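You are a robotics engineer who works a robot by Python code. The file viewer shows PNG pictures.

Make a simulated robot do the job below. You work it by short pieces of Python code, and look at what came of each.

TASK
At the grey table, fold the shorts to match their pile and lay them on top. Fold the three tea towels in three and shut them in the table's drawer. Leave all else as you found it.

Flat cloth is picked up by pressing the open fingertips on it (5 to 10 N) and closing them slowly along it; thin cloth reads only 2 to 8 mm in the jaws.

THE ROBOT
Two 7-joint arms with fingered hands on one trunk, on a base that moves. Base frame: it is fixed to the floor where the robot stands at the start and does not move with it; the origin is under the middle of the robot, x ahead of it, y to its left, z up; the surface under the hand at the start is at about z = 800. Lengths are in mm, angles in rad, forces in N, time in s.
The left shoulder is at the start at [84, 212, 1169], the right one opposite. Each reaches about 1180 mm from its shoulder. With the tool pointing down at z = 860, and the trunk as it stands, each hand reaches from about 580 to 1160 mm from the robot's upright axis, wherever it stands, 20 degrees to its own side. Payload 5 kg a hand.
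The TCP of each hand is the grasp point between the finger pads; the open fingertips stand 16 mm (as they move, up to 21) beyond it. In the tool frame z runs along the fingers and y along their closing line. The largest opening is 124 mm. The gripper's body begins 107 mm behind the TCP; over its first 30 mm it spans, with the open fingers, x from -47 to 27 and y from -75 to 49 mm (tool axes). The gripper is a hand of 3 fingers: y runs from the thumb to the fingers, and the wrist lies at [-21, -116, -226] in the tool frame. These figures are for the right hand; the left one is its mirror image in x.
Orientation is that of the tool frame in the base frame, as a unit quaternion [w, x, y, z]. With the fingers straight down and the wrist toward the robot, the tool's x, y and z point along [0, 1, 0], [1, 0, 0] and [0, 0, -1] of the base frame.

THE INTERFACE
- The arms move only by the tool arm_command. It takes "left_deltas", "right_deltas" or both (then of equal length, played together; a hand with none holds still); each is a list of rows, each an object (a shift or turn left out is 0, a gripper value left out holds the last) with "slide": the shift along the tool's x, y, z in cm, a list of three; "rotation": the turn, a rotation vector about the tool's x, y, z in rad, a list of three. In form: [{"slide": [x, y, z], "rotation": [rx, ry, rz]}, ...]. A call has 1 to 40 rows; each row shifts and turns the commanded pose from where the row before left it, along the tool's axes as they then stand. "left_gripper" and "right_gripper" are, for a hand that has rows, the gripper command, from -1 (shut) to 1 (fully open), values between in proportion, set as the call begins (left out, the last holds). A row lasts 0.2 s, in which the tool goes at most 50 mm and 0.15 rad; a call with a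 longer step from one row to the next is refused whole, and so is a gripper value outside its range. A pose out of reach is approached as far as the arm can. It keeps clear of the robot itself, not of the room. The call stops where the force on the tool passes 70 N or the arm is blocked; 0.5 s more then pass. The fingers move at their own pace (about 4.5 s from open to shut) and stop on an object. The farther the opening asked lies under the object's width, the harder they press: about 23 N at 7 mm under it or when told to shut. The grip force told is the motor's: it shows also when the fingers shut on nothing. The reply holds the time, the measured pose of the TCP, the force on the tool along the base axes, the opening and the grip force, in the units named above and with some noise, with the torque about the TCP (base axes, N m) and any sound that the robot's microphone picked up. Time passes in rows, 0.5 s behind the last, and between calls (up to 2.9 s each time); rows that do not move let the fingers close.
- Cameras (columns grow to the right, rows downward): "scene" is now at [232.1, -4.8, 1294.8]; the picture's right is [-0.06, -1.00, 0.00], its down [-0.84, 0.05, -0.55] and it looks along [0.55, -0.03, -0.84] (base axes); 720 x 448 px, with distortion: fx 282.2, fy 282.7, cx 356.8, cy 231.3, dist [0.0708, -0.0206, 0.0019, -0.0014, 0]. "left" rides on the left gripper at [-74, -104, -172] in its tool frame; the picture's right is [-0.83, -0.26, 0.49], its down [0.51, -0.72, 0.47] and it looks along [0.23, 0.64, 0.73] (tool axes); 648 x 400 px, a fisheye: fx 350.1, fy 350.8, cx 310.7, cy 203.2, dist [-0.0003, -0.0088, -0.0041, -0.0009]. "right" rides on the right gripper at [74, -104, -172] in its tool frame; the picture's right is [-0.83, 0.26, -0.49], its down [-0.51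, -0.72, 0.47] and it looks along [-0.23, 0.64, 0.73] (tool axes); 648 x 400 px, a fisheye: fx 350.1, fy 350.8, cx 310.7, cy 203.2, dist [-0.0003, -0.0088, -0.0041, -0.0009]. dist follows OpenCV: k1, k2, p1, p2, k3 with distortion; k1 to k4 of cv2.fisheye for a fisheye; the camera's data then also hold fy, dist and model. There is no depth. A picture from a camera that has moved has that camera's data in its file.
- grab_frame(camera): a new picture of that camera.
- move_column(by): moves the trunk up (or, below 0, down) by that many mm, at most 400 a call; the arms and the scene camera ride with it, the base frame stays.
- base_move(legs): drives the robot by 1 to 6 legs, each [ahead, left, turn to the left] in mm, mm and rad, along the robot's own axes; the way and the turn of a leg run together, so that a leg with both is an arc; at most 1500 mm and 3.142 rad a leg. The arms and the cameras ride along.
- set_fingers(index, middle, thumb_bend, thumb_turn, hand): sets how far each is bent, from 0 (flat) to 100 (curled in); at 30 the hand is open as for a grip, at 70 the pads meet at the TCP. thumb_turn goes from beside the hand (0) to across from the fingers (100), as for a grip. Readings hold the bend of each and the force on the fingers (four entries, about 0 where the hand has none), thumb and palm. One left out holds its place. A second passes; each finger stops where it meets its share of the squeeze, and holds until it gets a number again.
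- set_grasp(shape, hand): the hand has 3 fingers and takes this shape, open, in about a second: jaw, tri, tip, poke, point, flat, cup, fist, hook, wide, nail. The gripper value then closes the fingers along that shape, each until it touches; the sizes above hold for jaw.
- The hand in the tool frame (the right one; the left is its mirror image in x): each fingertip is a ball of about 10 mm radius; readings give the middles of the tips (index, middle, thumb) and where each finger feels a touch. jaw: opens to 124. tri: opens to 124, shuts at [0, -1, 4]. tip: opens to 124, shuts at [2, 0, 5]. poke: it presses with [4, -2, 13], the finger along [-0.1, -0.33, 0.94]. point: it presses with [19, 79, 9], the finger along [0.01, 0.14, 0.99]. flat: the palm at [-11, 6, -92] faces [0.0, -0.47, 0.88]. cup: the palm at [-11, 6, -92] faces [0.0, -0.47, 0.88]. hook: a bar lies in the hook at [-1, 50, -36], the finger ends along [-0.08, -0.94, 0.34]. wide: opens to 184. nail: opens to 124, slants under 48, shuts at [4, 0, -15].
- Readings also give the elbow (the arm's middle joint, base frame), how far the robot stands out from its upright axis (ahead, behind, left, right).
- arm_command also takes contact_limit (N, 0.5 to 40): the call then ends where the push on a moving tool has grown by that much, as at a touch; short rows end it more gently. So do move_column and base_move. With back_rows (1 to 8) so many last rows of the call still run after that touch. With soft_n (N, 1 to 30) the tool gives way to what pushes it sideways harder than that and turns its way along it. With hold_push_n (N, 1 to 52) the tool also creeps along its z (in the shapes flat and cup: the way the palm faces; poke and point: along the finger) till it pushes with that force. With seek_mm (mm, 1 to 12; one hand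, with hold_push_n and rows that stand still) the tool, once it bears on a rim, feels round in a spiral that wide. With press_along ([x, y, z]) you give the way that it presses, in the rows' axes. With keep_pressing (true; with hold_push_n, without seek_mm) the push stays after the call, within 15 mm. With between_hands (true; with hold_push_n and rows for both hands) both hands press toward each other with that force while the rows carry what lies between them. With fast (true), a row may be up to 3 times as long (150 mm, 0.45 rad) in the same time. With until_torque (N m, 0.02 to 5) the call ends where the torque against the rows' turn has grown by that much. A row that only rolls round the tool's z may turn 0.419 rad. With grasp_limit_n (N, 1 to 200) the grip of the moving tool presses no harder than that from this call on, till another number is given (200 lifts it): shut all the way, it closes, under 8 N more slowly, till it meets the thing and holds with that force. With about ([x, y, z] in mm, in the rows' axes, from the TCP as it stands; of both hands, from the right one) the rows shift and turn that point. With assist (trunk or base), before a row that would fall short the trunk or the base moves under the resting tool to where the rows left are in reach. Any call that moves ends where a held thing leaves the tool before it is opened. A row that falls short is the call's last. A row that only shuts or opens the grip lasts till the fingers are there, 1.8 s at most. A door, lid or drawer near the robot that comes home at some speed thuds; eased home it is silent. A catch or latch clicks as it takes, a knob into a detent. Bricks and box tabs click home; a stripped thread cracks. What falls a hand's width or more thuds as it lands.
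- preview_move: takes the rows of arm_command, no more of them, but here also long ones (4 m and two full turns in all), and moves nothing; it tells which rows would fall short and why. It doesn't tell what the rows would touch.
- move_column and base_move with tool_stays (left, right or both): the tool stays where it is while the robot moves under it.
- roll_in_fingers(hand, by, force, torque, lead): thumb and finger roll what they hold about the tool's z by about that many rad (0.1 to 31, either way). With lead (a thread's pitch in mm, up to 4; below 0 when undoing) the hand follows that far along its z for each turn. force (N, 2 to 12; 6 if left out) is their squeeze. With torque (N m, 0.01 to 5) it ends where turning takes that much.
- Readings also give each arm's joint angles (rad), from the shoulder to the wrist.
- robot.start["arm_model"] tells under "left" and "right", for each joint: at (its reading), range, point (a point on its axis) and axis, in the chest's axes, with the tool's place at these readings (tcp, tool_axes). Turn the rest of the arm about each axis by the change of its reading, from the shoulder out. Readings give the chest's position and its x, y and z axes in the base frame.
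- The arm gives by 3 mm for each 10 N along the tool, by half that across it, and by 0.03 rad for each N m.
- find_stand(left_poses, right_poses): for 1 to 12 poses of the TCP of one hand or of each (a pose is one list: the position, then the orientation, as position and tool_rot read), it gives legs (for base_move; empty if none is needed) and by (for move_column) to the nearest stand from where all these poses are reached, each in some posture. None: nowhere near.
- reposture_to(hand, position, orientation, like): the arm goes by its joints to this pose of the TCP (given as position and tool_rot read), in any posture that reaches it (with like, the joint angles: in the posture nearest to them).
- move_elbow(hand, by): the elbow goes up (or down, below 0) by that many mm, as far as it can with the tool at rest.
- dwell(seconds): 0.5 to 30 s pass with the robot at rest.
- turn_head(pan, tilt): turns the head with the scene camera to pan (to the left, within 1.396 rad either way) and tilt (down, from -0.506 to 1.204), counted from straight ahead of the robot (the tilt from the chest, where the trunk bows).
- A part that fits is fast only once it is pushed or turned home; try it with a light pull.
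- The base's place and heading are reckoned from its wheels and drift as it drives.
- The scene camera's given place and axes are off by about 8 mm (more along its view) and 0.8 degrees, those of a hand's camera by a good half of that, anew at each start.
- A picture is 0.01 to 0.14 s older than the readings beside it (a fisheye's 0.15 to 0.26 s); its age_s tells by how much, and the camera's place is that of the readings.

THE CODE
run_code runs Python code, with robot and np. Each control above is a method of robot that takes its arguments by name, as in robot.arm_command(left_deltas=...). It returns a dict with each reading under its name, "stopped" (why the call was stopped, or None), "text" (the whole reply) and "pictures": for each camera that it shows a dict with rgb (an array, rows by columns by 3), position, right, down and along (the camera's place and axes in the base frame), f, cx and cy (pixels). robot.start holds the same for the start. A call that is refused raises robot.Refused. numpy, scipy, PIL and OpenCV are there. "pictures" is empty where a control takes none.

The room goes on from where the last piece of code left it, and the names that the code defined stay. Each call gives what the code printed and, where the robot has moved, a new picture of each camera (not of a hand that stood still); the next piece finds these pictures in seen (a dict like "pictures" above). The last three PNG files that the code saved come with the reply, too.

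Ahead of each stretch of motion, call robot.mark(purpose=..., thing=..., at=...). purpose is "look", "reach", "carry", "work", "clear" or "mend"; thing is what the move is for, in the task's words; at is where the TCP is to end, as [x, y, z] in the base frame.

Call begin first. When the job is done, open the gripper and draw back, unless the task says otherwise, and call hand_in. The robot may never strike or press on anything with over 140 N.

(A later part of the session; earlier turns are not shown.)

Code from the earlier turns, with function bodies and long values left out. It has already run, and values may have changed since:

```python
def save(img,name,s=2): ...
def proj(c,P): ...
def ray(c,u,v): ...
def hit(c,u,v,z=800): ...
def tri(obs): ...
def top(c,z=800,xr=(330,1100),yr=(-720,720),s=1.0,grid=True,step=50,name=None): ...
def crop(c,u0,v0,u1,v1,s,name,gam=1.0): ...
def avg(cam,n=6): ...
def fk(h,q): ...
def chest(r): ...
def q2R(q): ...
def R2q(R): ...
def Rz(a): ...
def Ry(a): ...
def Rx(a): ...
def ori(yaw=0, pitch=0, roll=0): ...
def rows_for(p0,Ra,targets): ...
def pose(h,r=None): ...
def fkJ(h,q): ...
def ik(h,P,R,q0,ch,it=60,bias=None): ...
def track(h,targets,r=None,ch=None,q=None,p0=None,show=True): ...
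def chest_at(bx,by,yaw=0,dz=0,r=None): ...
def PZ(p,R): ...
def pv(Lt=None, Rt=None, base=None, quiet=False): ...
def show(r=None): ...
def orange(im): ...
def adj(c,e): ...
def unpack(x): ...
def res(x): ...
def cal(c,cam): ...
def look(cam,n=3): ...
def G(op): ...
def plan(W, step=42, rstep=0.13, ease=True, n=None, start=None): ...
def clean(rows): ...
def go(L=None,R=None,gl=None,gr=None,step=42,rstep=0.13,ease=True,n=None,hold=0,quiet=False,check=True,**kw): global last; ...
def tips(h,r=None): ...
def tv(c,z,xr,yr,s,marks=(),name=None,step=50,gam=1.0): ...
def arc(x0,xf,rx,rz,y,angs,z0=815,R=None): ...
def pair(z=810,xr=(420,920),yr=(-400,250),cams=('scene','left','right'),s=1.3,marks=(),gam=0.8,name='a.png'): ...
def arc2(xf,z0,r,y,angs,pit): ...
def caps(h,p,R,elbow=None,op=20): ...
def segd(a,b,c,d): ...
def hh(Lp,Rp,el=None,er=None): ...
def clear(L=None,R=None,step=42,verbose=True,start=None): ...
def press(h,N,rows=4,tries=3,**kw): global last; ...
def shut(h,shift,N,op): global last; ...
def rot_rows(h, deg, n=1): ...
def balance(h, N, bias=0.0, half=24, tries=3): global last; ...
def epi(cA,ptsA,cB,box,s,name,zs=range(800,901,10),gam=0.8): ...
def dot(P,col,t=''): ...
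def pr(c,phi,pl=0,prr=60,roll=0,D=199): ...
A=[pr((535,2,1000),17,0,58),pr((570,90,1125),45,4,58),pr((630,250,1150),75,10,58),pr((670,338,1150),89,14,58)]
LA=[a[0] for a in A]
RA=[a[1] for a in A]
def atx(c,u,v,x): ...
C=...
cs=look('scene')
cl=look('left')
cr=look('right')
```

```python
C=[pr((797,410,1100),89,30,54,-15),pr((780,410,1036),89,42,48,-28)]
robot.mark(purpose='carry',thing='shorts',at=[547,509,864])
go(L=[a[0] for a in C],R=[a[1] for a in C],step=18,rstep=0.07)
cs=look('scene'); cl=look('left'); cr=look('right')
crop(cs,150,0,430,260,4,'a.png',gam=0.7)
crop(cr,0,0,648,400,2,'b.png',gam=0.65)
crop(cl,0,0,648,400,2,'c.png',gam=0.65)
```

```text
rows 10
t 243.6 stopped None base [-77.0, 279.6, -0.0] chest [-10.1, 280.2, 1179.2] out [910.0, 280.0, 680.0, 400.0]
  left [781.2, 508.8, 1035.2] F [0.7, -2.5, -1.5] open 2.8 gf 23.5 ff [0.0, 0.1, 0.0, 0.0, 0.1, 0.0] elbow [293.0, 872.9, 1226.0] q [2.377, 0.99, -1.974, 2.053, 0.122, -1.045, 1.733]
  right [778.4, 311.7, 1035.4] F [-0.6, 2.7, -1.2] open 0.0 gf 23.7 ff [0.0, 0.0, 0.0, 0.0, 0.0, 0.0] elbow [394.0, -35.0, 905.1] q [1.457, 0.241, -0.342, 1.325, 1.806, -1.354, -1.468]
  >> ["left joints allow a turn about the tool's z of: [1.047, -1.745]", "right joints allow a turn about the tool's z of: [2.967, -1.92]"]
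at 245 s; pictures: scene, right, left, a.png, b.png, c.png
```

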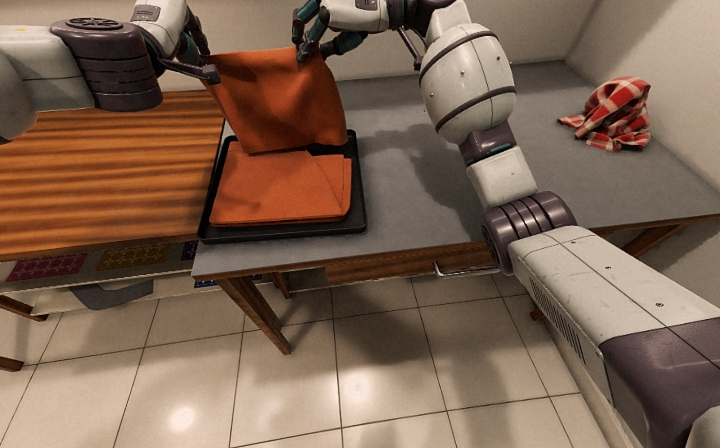

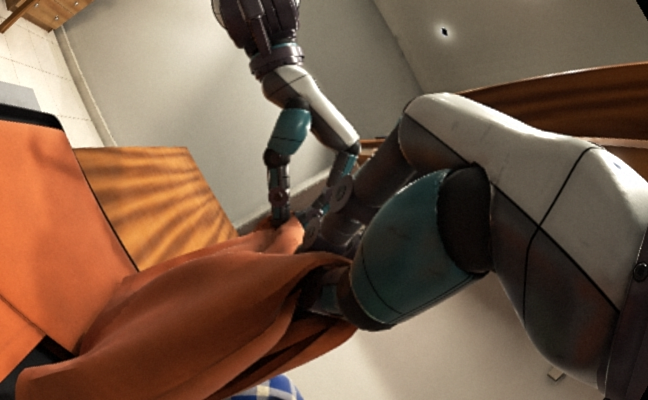

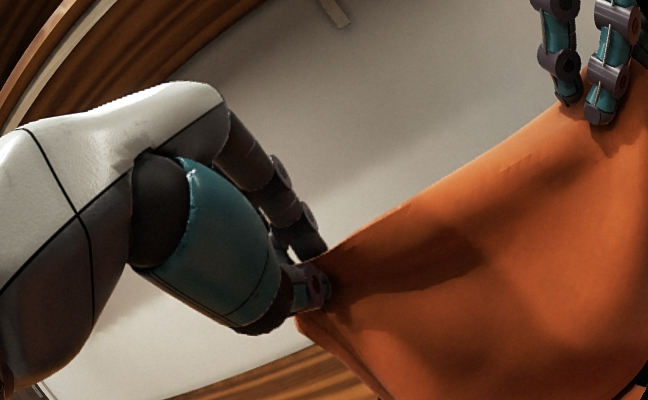

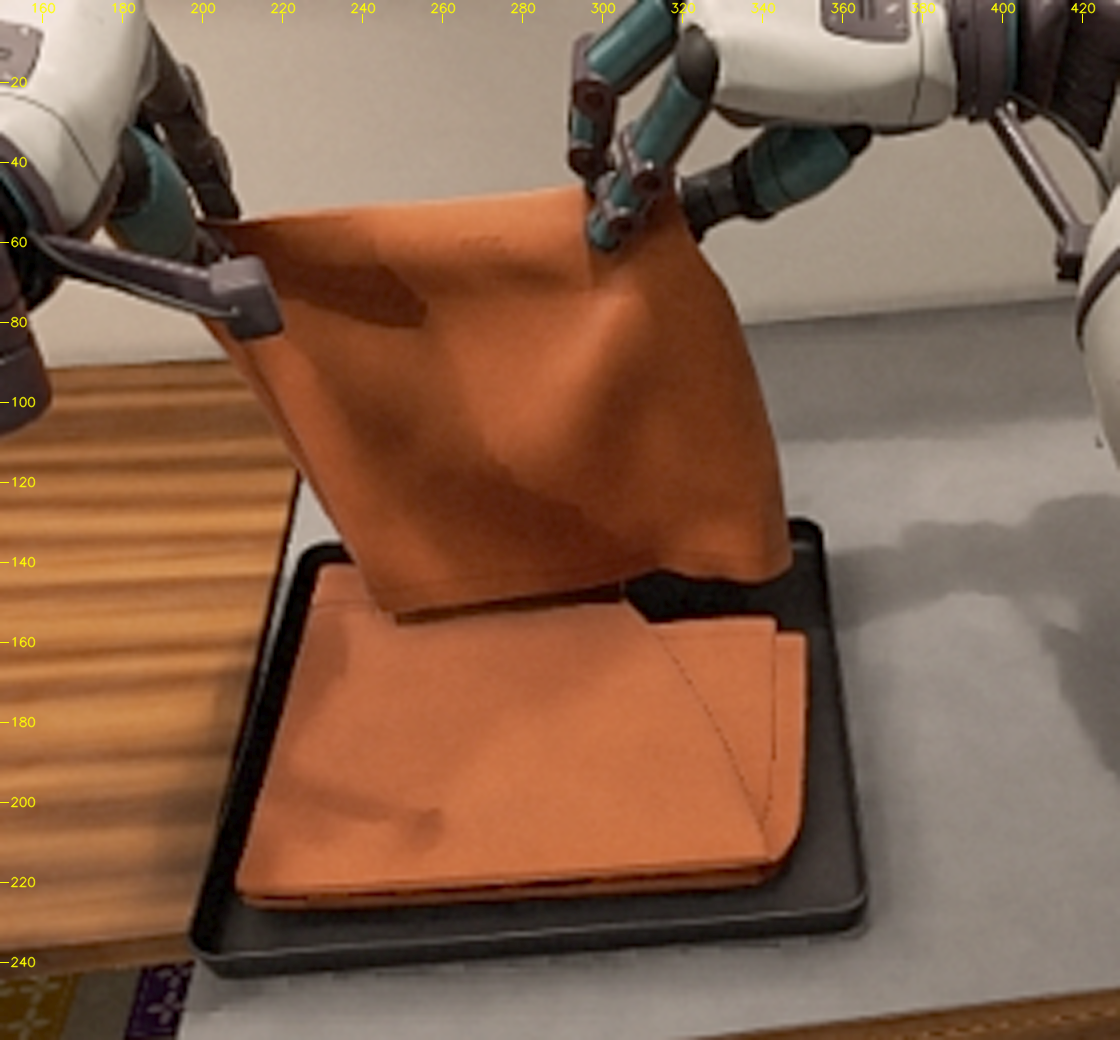

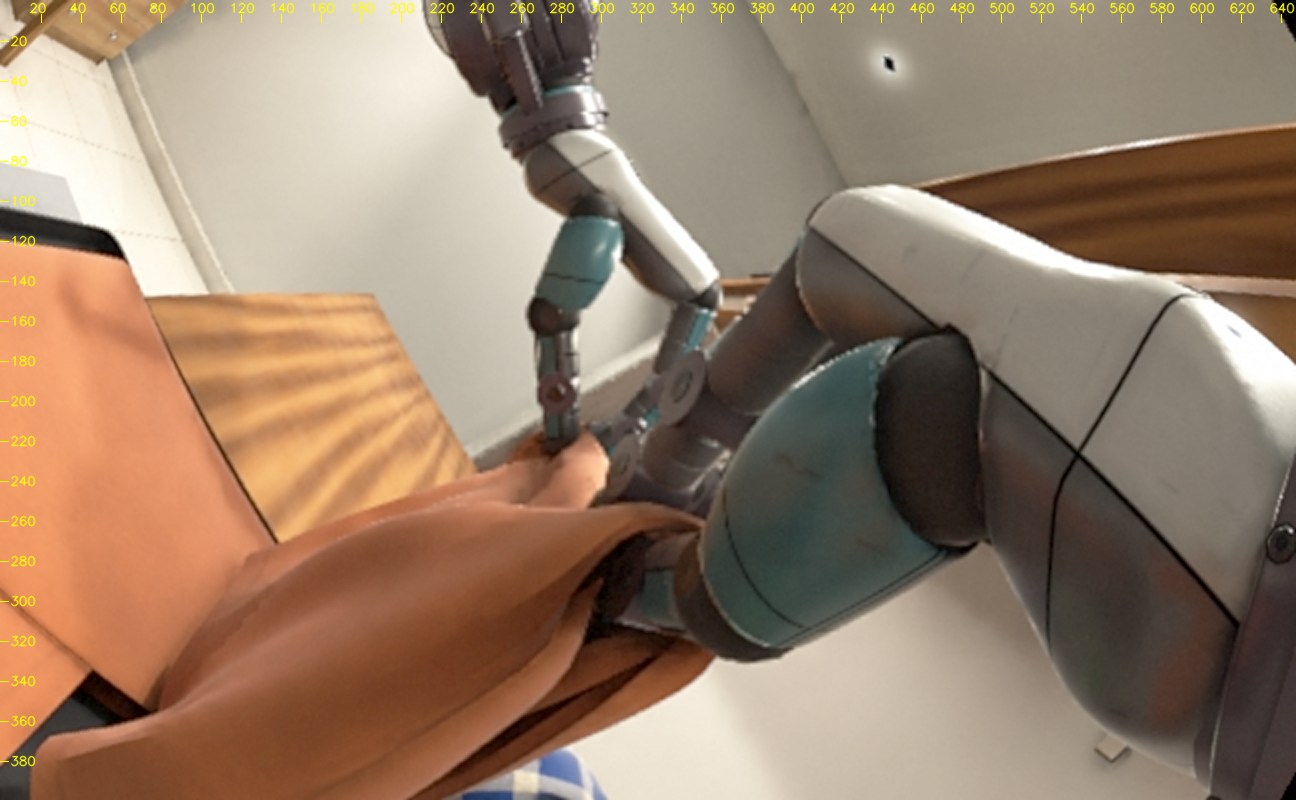

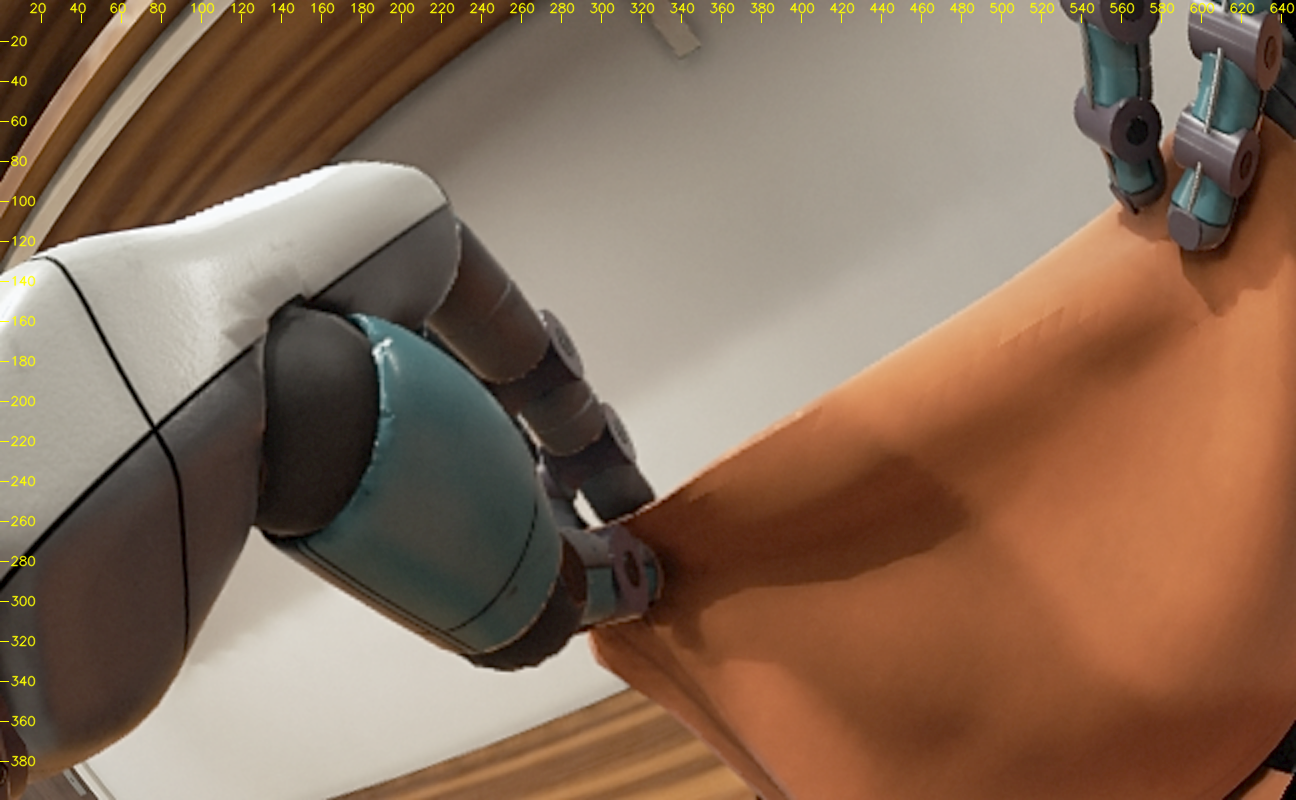

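```python
print(tri([(cs,248,155),(cr,122,278)]),tri([(cs,338,145),(cr,20,368)]),tri([(cs,315,142),(cr,78,355)]))
print('pile pts',tri([(cs,312,155.5),(cr,45,335)]),tri([(cs,209,222),(cr,62,130)]))
print(hit(cs,248,155,838),hit(cs,338,145,850))
```

```text
(array([733.1, 477.6, 841.9]), [2.8, 2.8]) (array([725.1, 256. , 860.4]), [3.4, 3.4]) (array([747.6, 313. , 857.7]), [1.9, 1.9])
pile pts (array([724.3, 322.6, 834.4]), [3.9, 3.9]) (array([530.6, 529.4, 843. ]), [2.8, 2.8])
[742.2 481.5 838. ] [742.9 258.  850. ]
at 245 s; pictures: none, as the robot has not moved
```

```python
C=[pr((762,410,1020),89,43,48,-29),pr((720,410,1011),89,44,47,-30),pr((650,410,979),89,45,45,-30),pr((585,410,922),89,45,42,-30),pr((544,410,868),89,45,40,-30)]
robot.mark(purpose='carry',thing='shorts',at=[546,509,868])
go(L=[a[0] for a in C],R=[a[1] for a in C],step=22)
cs=look('scene'); cl=look('left'); cr=look('right')
crop(cs,150,90,430,300,4,'a.png',gam=0.7)
V=pair(z=852,xr=(480,900),yr=(180,600),name='b.png',s=1.8)
```

```text
rows 16
t 248.3 stopped None base [-76.9, 279.6, -0.0] chest [-10.3, 280.2, 1179.2] out [660.0, 280.0, 720.0, 490.0]
  left [545.8, 508.7, 870.2] F [1.4, -4.9, 0.2] open 2.8 gf 23.3 ff [0.0, 0.0, 0.0, 0.0, 0.0, 0.1] elbow [221.0, 919.0, 1127.0] q [2.028, 1.166, -2.169, 2.475, -0.501, -1.426, 1.929]
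  right [542.7, 309.9, 868.2] F [0.4, 5.6, 0.0] open 0.0 gf 22.4 ff [0.1, 0.0, 0.0, 0.1, 0.0, 0.1] elbow [180.0, -122.0, 764.2] q [0.887, 0.435, -0.361, 2.026, 1.593, -1.155, -1.363]
  >> ["left joints allow a turn about the tool's z of: [1.396, -0.873]", "right joints allow a turn about the tool's z of: [3.142, -4.189]"]
at 248 s; pictures: scene, right, left, a.png, b.png
```

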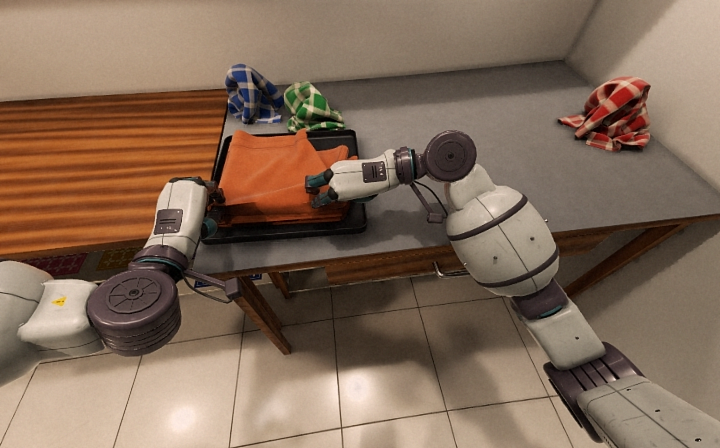

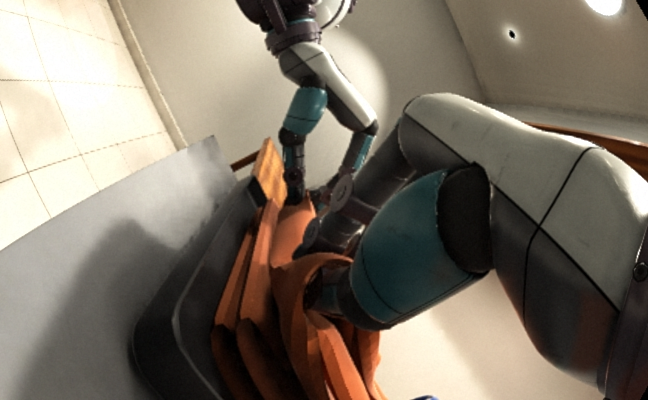

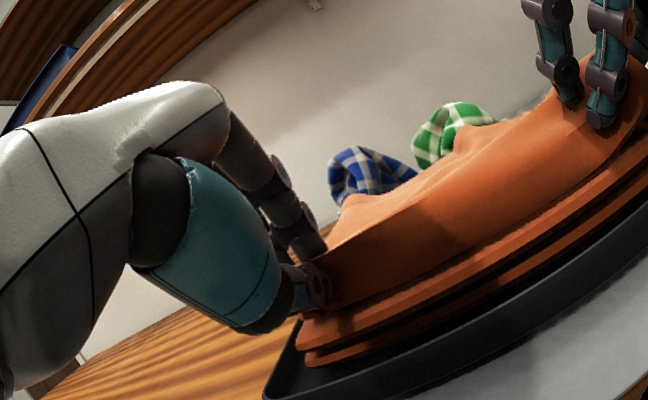

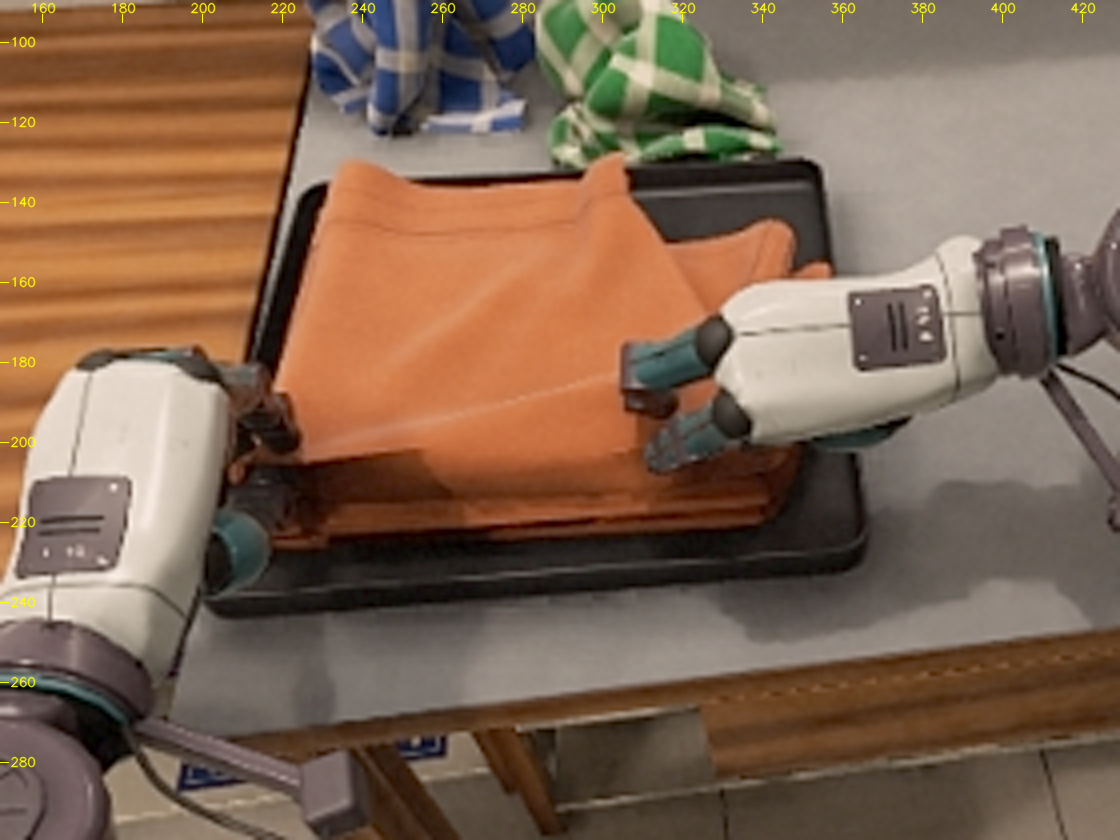

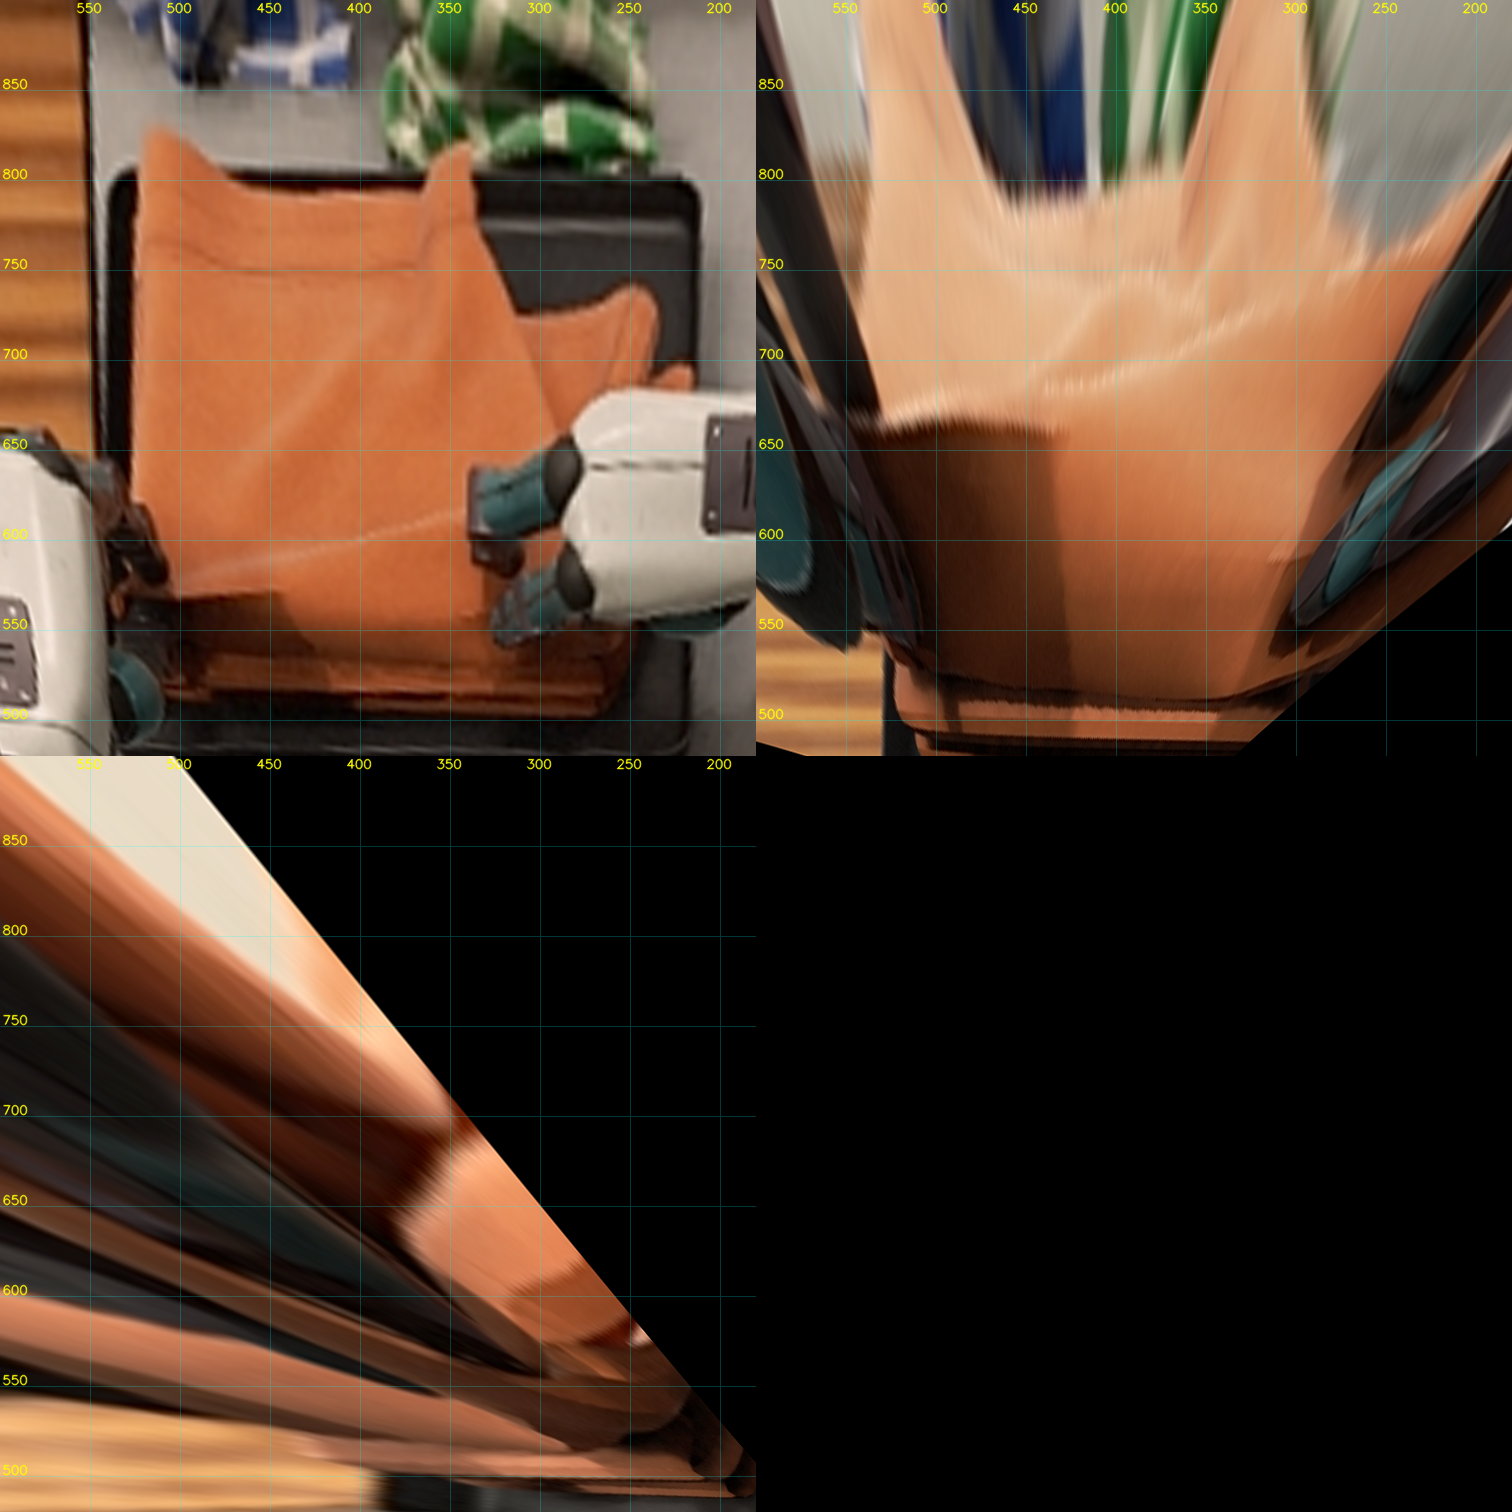

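```python
robot.mark(purpose='clear',thing='shorts',at=[545,225,920])
pl,Rl=pose('left'); prr_,Rr=pose('right')
TL=[(pl+[0,-1,1],Rl),(pl+[0,-2,2],Rl),(pl+[0,-2,3],Rl),(pl+[0,-2,4],Rl),(pl+[0,-2,4],Rl)]
TR=[(prr_+[0,2,1],Rr),(prr_+[0,3,2],Rr),(prr_+[0,3,3],Rr),(prr_+[0,3,4],Rr),(prr_+[0,2,5],Rr)]
last=robot.arm_command(left_deltas=clean(rows_for(pl,Rl,TL)),right_deltas=clean(rows_for(prr_,Rr,TR)),left_gripper=G(30),right_gripper=G(30))
show()
Lw=[(pl+[-18,-2,18],Rl),(pl+[-25,0,50],ori(2,38)),((545,520,965),ori(2,25))]
Rw=[(prr_+[0,-35,10],Rr),(prr_+[0,-70,24],Rr),((560,170,960),ori(70,30))]
go(L=Lw,R=Rw,step=25)
cs=look('scene'); cl=look('left'); cr=look('right')
crop(cs,150,90,430,300,4,'a.png',gam=0.7)
V=pair(z=855,xr=(480,900),yr=(180,600),name='b.png',s=1.8)
```

```text
t 249.6 stopped None base [-76.9, 279.6, -0.0] chest [-10.0, 280.2, 1179.2] out [660.0, 280.0, 720.0, 490.0]
  left [545.5, 507.8, 872.3] F [0.7, -0.3, -1.0] open 30.0 gf 0.1 ff [0.1, 0.0, 0.0, 0.1, 0.0, 0.0] elbow [222.1, 918.9, 1128.0] q [2.032, 1.164, -2.166, 2.478, -0.49, -1.429, 1.922]
  right [543.0, 310.4, 872.6] F [-0.5, 0.2, -0.4] open 32.8 gf 0.1 ff [0.0, 0.0, 0.0, 0.0, 0.0, 0.0] elbow [184.0, -122.0, 765.2] q [0.895, 0.435, -0.363, 2.032, 1.587, -1.157, -1.344]
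  >> ["left joints allow a turn about the tool's z of: [1.396, -0.873]", "right joints allow a turn about the tool's z of: [3.142, -4.189]"]
Traceback (most recent call last):
  File "code93", line 9, in <module>
    go(L=Lw,R=Rw,step=25)
    ~~^^^^^^^^^^^^^^^^^^^
  File "code11", line 38, in go
    if 'fall short' in t: raise RuntimeError('NOT MOVED: '+t)
                          ^^^^^^^^^^^^^^^^^^^^^^^^^^^^^^^^^^^
RuntimeError: NOT MOVED: left hand would fall short: row 2, 3, 4, 5, 6, 7, 8 (row 2: joint 4 at its end (1 is at the shoulder); short by 7.0 mm and 0.0 rad; the last pose is in reach with the trunk moved by 50.0 mm; with assist the robot looks for a place from which the rows are in reach)
left fingertips at the last pose, as now bent (base frame): [[570.0, 513.0, 971.0], [569.0, 538.0, 971.0], [523.0, 520.0, 951.0]]
right fingertips at the last pose, as now bent (base frame): [[561.0, 196.0, 968.0], [582.0, 187.0, 969.0], [553.0, 150.0, 944.0]]
at 250 s; pictures: scene, right, left
```

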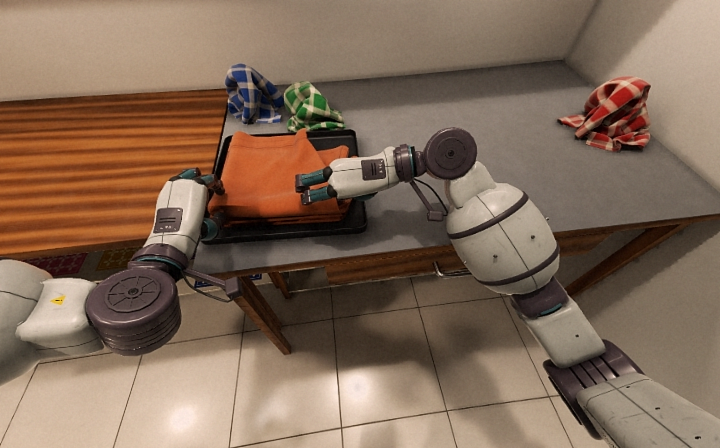

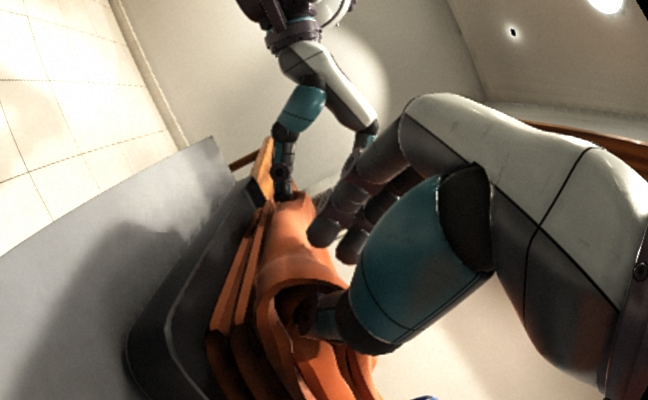

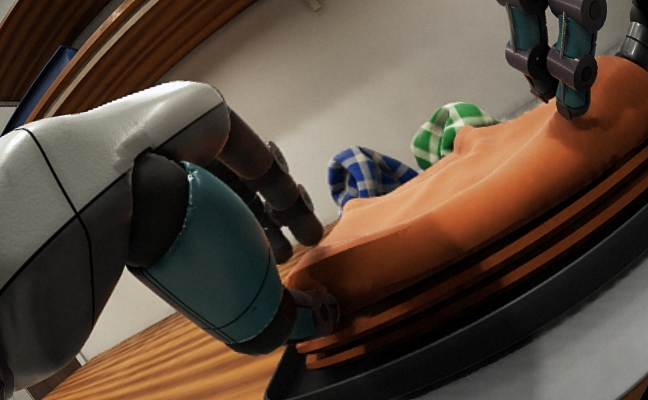

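```python
Lw=[((535,508,886),ori(2,35)),((540,510,920),ori(2,26)),((575,525,975),ori(2,15))]
Rw=[(prr_+[0,-33,9],Rr),(prr_+[0,-70,24],Rr),((570,160,960),ori(65,28))]
pv(Lw,Rw)
robot.mark(purpose='clear',thing='shorts',at=[570,160,960])
go(L=Lw,R=Rw,step=25)
cs=look('scene'); cl=look('left'); cr=look('right')
crop(cs,150,90,430,300,4,'a.png',gam=0.7)
V=pair(z=855,xr=(480,900),yr=(180,600),name='b.png',s=1.8)
```

```text
None left hand would fall short: row 1, 2, 3 (row 1: joint 4 at its end (1 is at the shoulder); short by 9.0 mm and 0.087 rad; another posture of the arm reaches the last pose; with assist the robot looks for a place from which the rows are in reach)
Traceback (most recent call last):
  File "code94", line 5, in <module>
    go(L=Lw,R=Rw,step=25)
    ~~^^^^^^^^^^^^^^^^^^^
  File "code11", line 38, in go
    if 'fall short' in t: raise RuntimeError('NOT MOVED: '+t)
                          ^^^^^^^^^^^^^^^^^^^^^^^^^^^^^^^^^^^
RuntimeError: NOT MOVED: left hand would fall short: row 2, 3, 4, 5, 6, 7, 8 (row 2: joint 4 at its end (1 is at the shoulder); short by 7.0 mm and 0.052 rad; another posture of the arm reaches the last pose; with assist the robot looks for a place from which the rows are in reach)
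left fingertips at the last pose, as now bent (base frame): [[601.0, 518.0, 977.0], [600.0, 543.0, 977.0], [551.0, 525.0, 965.0]]
right fingertips at the last pose, as now bent (base frame): [[573.0, 186.0, 967.0], [594.0, 175.0, 968.0], [561.0, 141.0, 945.0]]
at 250 s; pictures: scene
```

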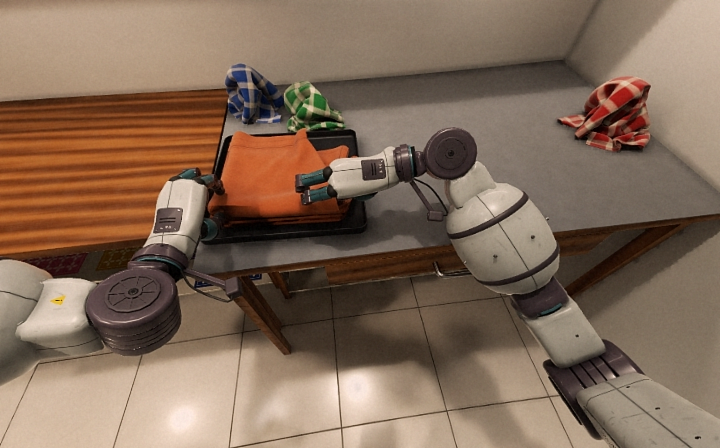

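```python
Lw=[((542,535,880),ori(-10,44)),((552,575,908),ori(-20,36)),((600,600,975),ori(-22,20))]
t=pv(Lw,Rw)
robot.mark(purpose='clear',thing='shorts',at=[570,160,960])
go(L=Lw,R=Rw,step=25)
cs=look('scene'); cl=look('left'); cr=look('right')
crop(cs,150,90,430,300,4,'a.png',gam=0.7)
V=pair(z=855,xr=(480,900),yr=(180,600),name='b.png',s=1.8)
```

```text
None every row is in reach
rows 12
t 252.4 stopped None base [-76.9, 279.6, -0.0] chest [-9.8, 280.2, 1179.7] out [740.0, 280.0, 770.0, 610.0]
  left [599.6, 600.6, 975.9] F [0.2, -0.1, -0.5] open 30.0 gf 0.2 ff [0.0, 0.1, 0.0, 0.0, 0.1, 0.1] elbow [88.0, 965.0, 1177.1] q [2.353, 1.477, -1.859, 2.231, 0.988, -0.62, 0.682]
  right [570.7, 159.6, 960.3] F [-0.1, 0.2, -0.3] open 32.8 gf 0.1 ff [0.0, 0.0, 0.0, 0.0, 0.1, 0.1] elbow [199.1, -231.0, 848.1] q [1.004, 0.691, -0.216, 2.122, 1.464, -1.196, -0.405]
  >> ["left joints allow a turn about the tool's z of: [3.491, -2.269]", "right joints allow a turn about the tool's z of: [1.745, -2.967]"]
at 252 s; pictures: scene, right, left, a.png, b.png
```

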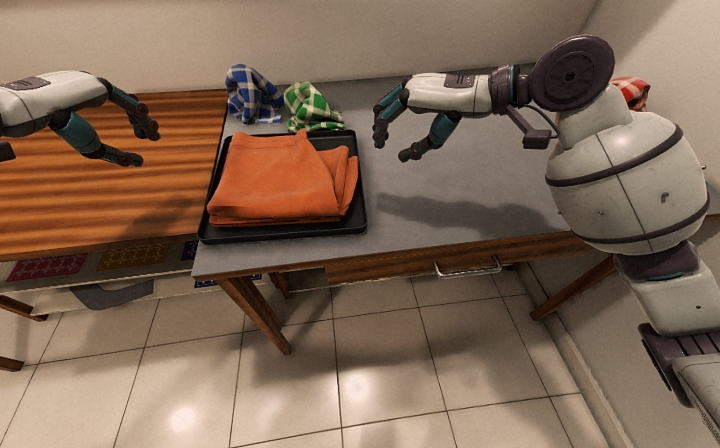

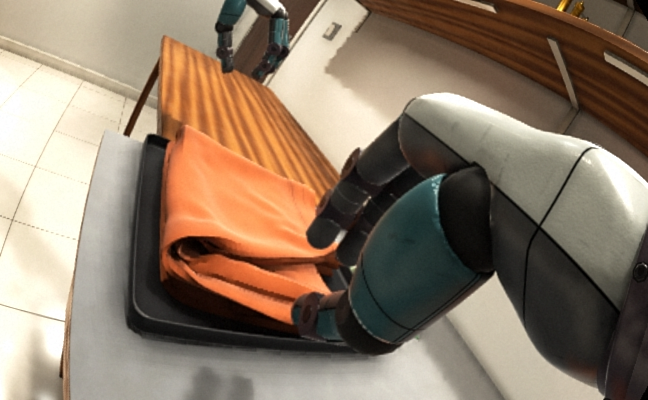

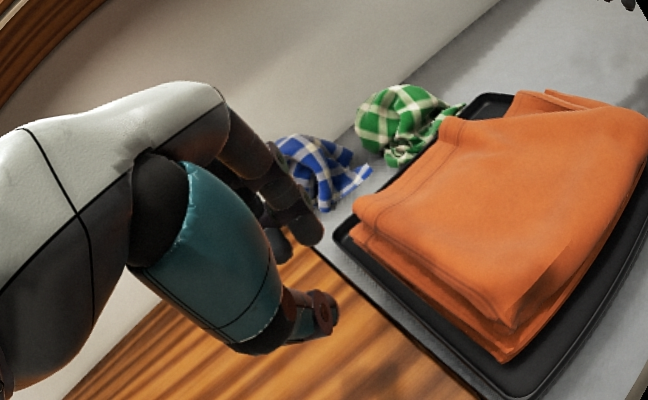

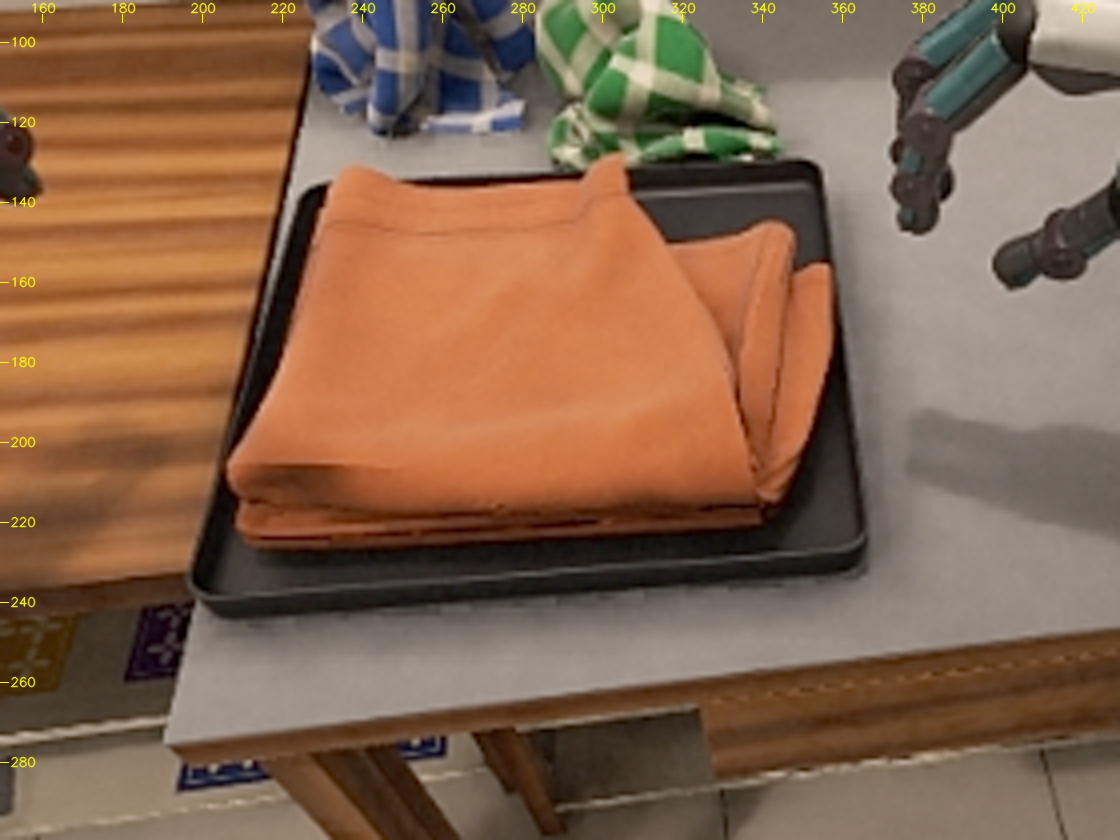

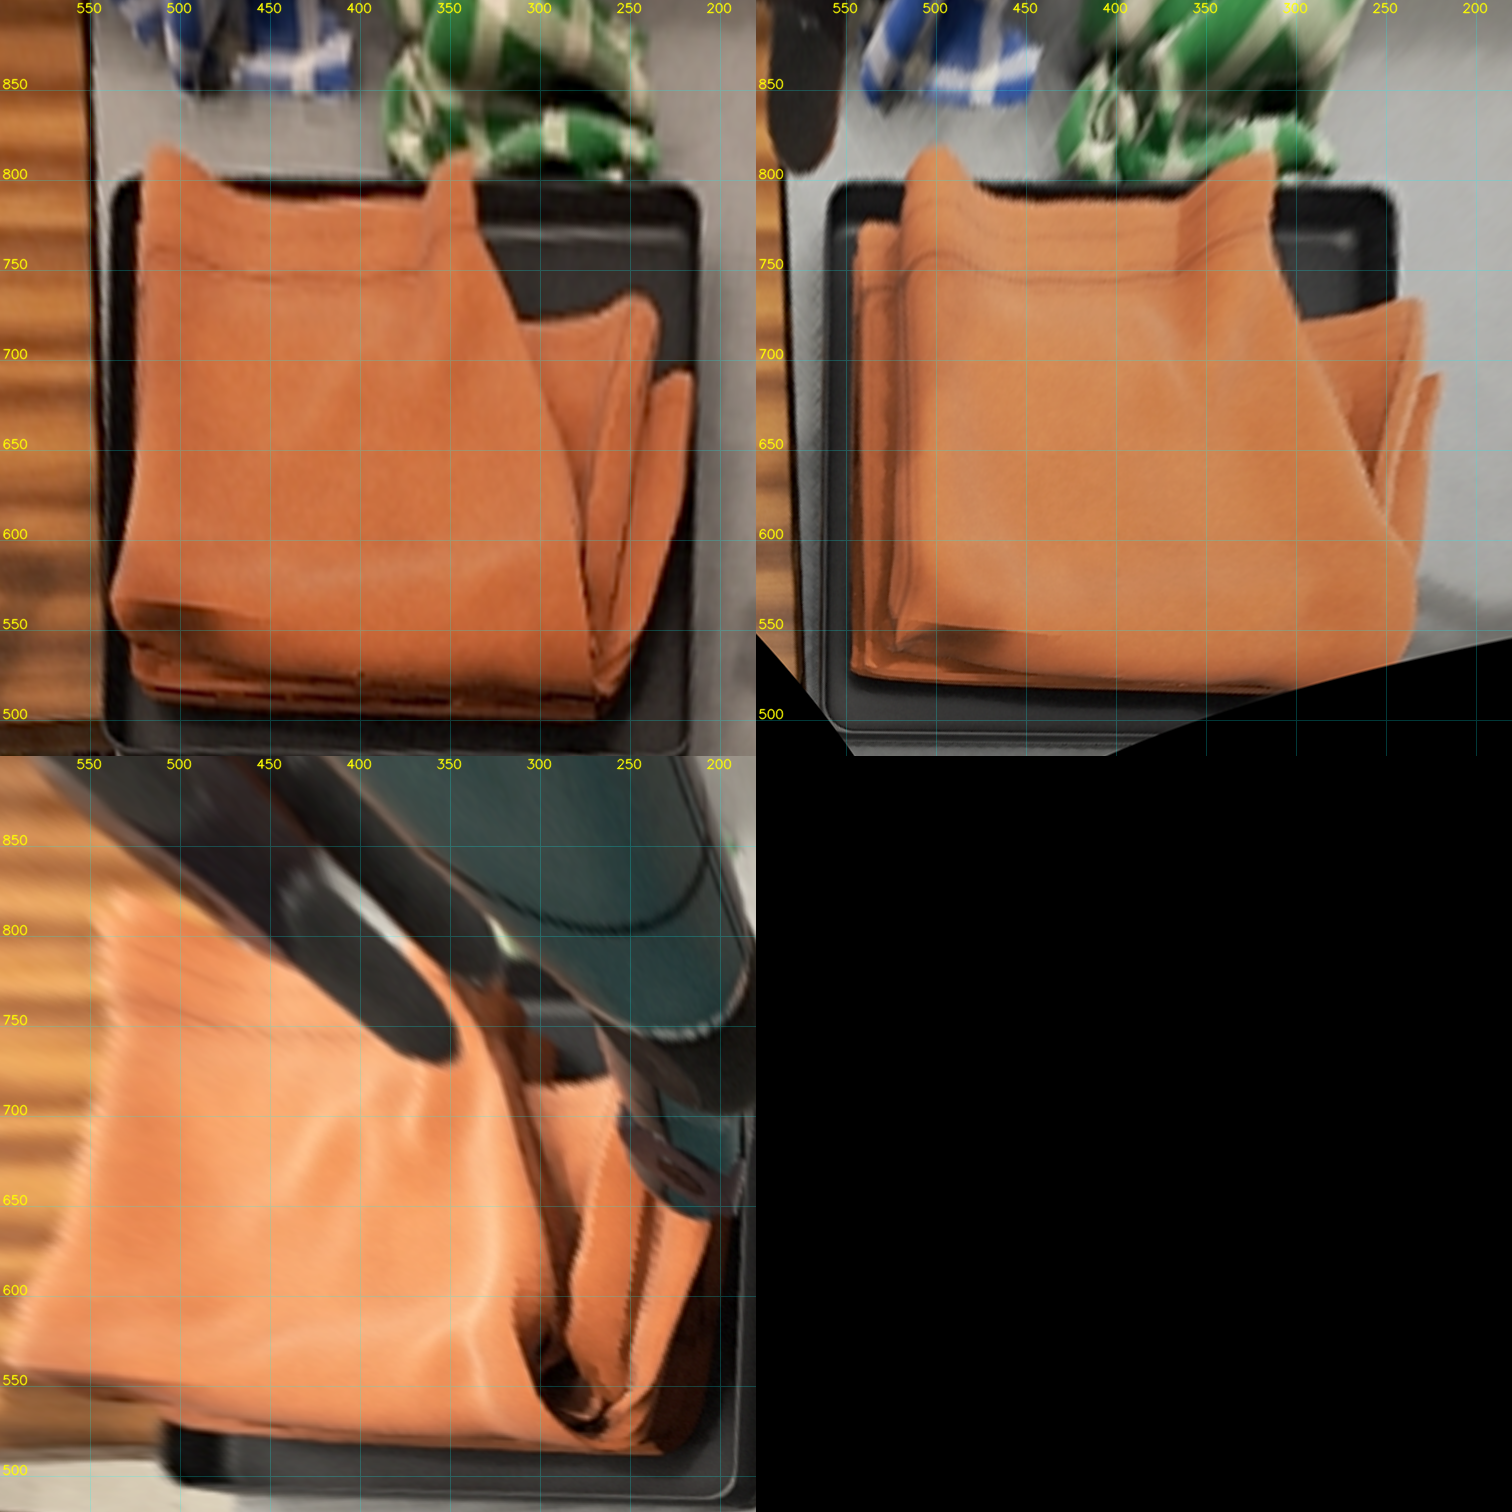

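```python
cs=look('scene',8); cl=look('left',8)
crop(cs,215,55,355,145,9,'a.png',gam=0.8)
crop(cl,260,70,480,230,6,'b.png',gam=0.8)
crop(cr,130,100,380,360,4,'c.png',gam=0.8)
```

```text
at 252 s; pictures: a.png, b.png, c.png
```

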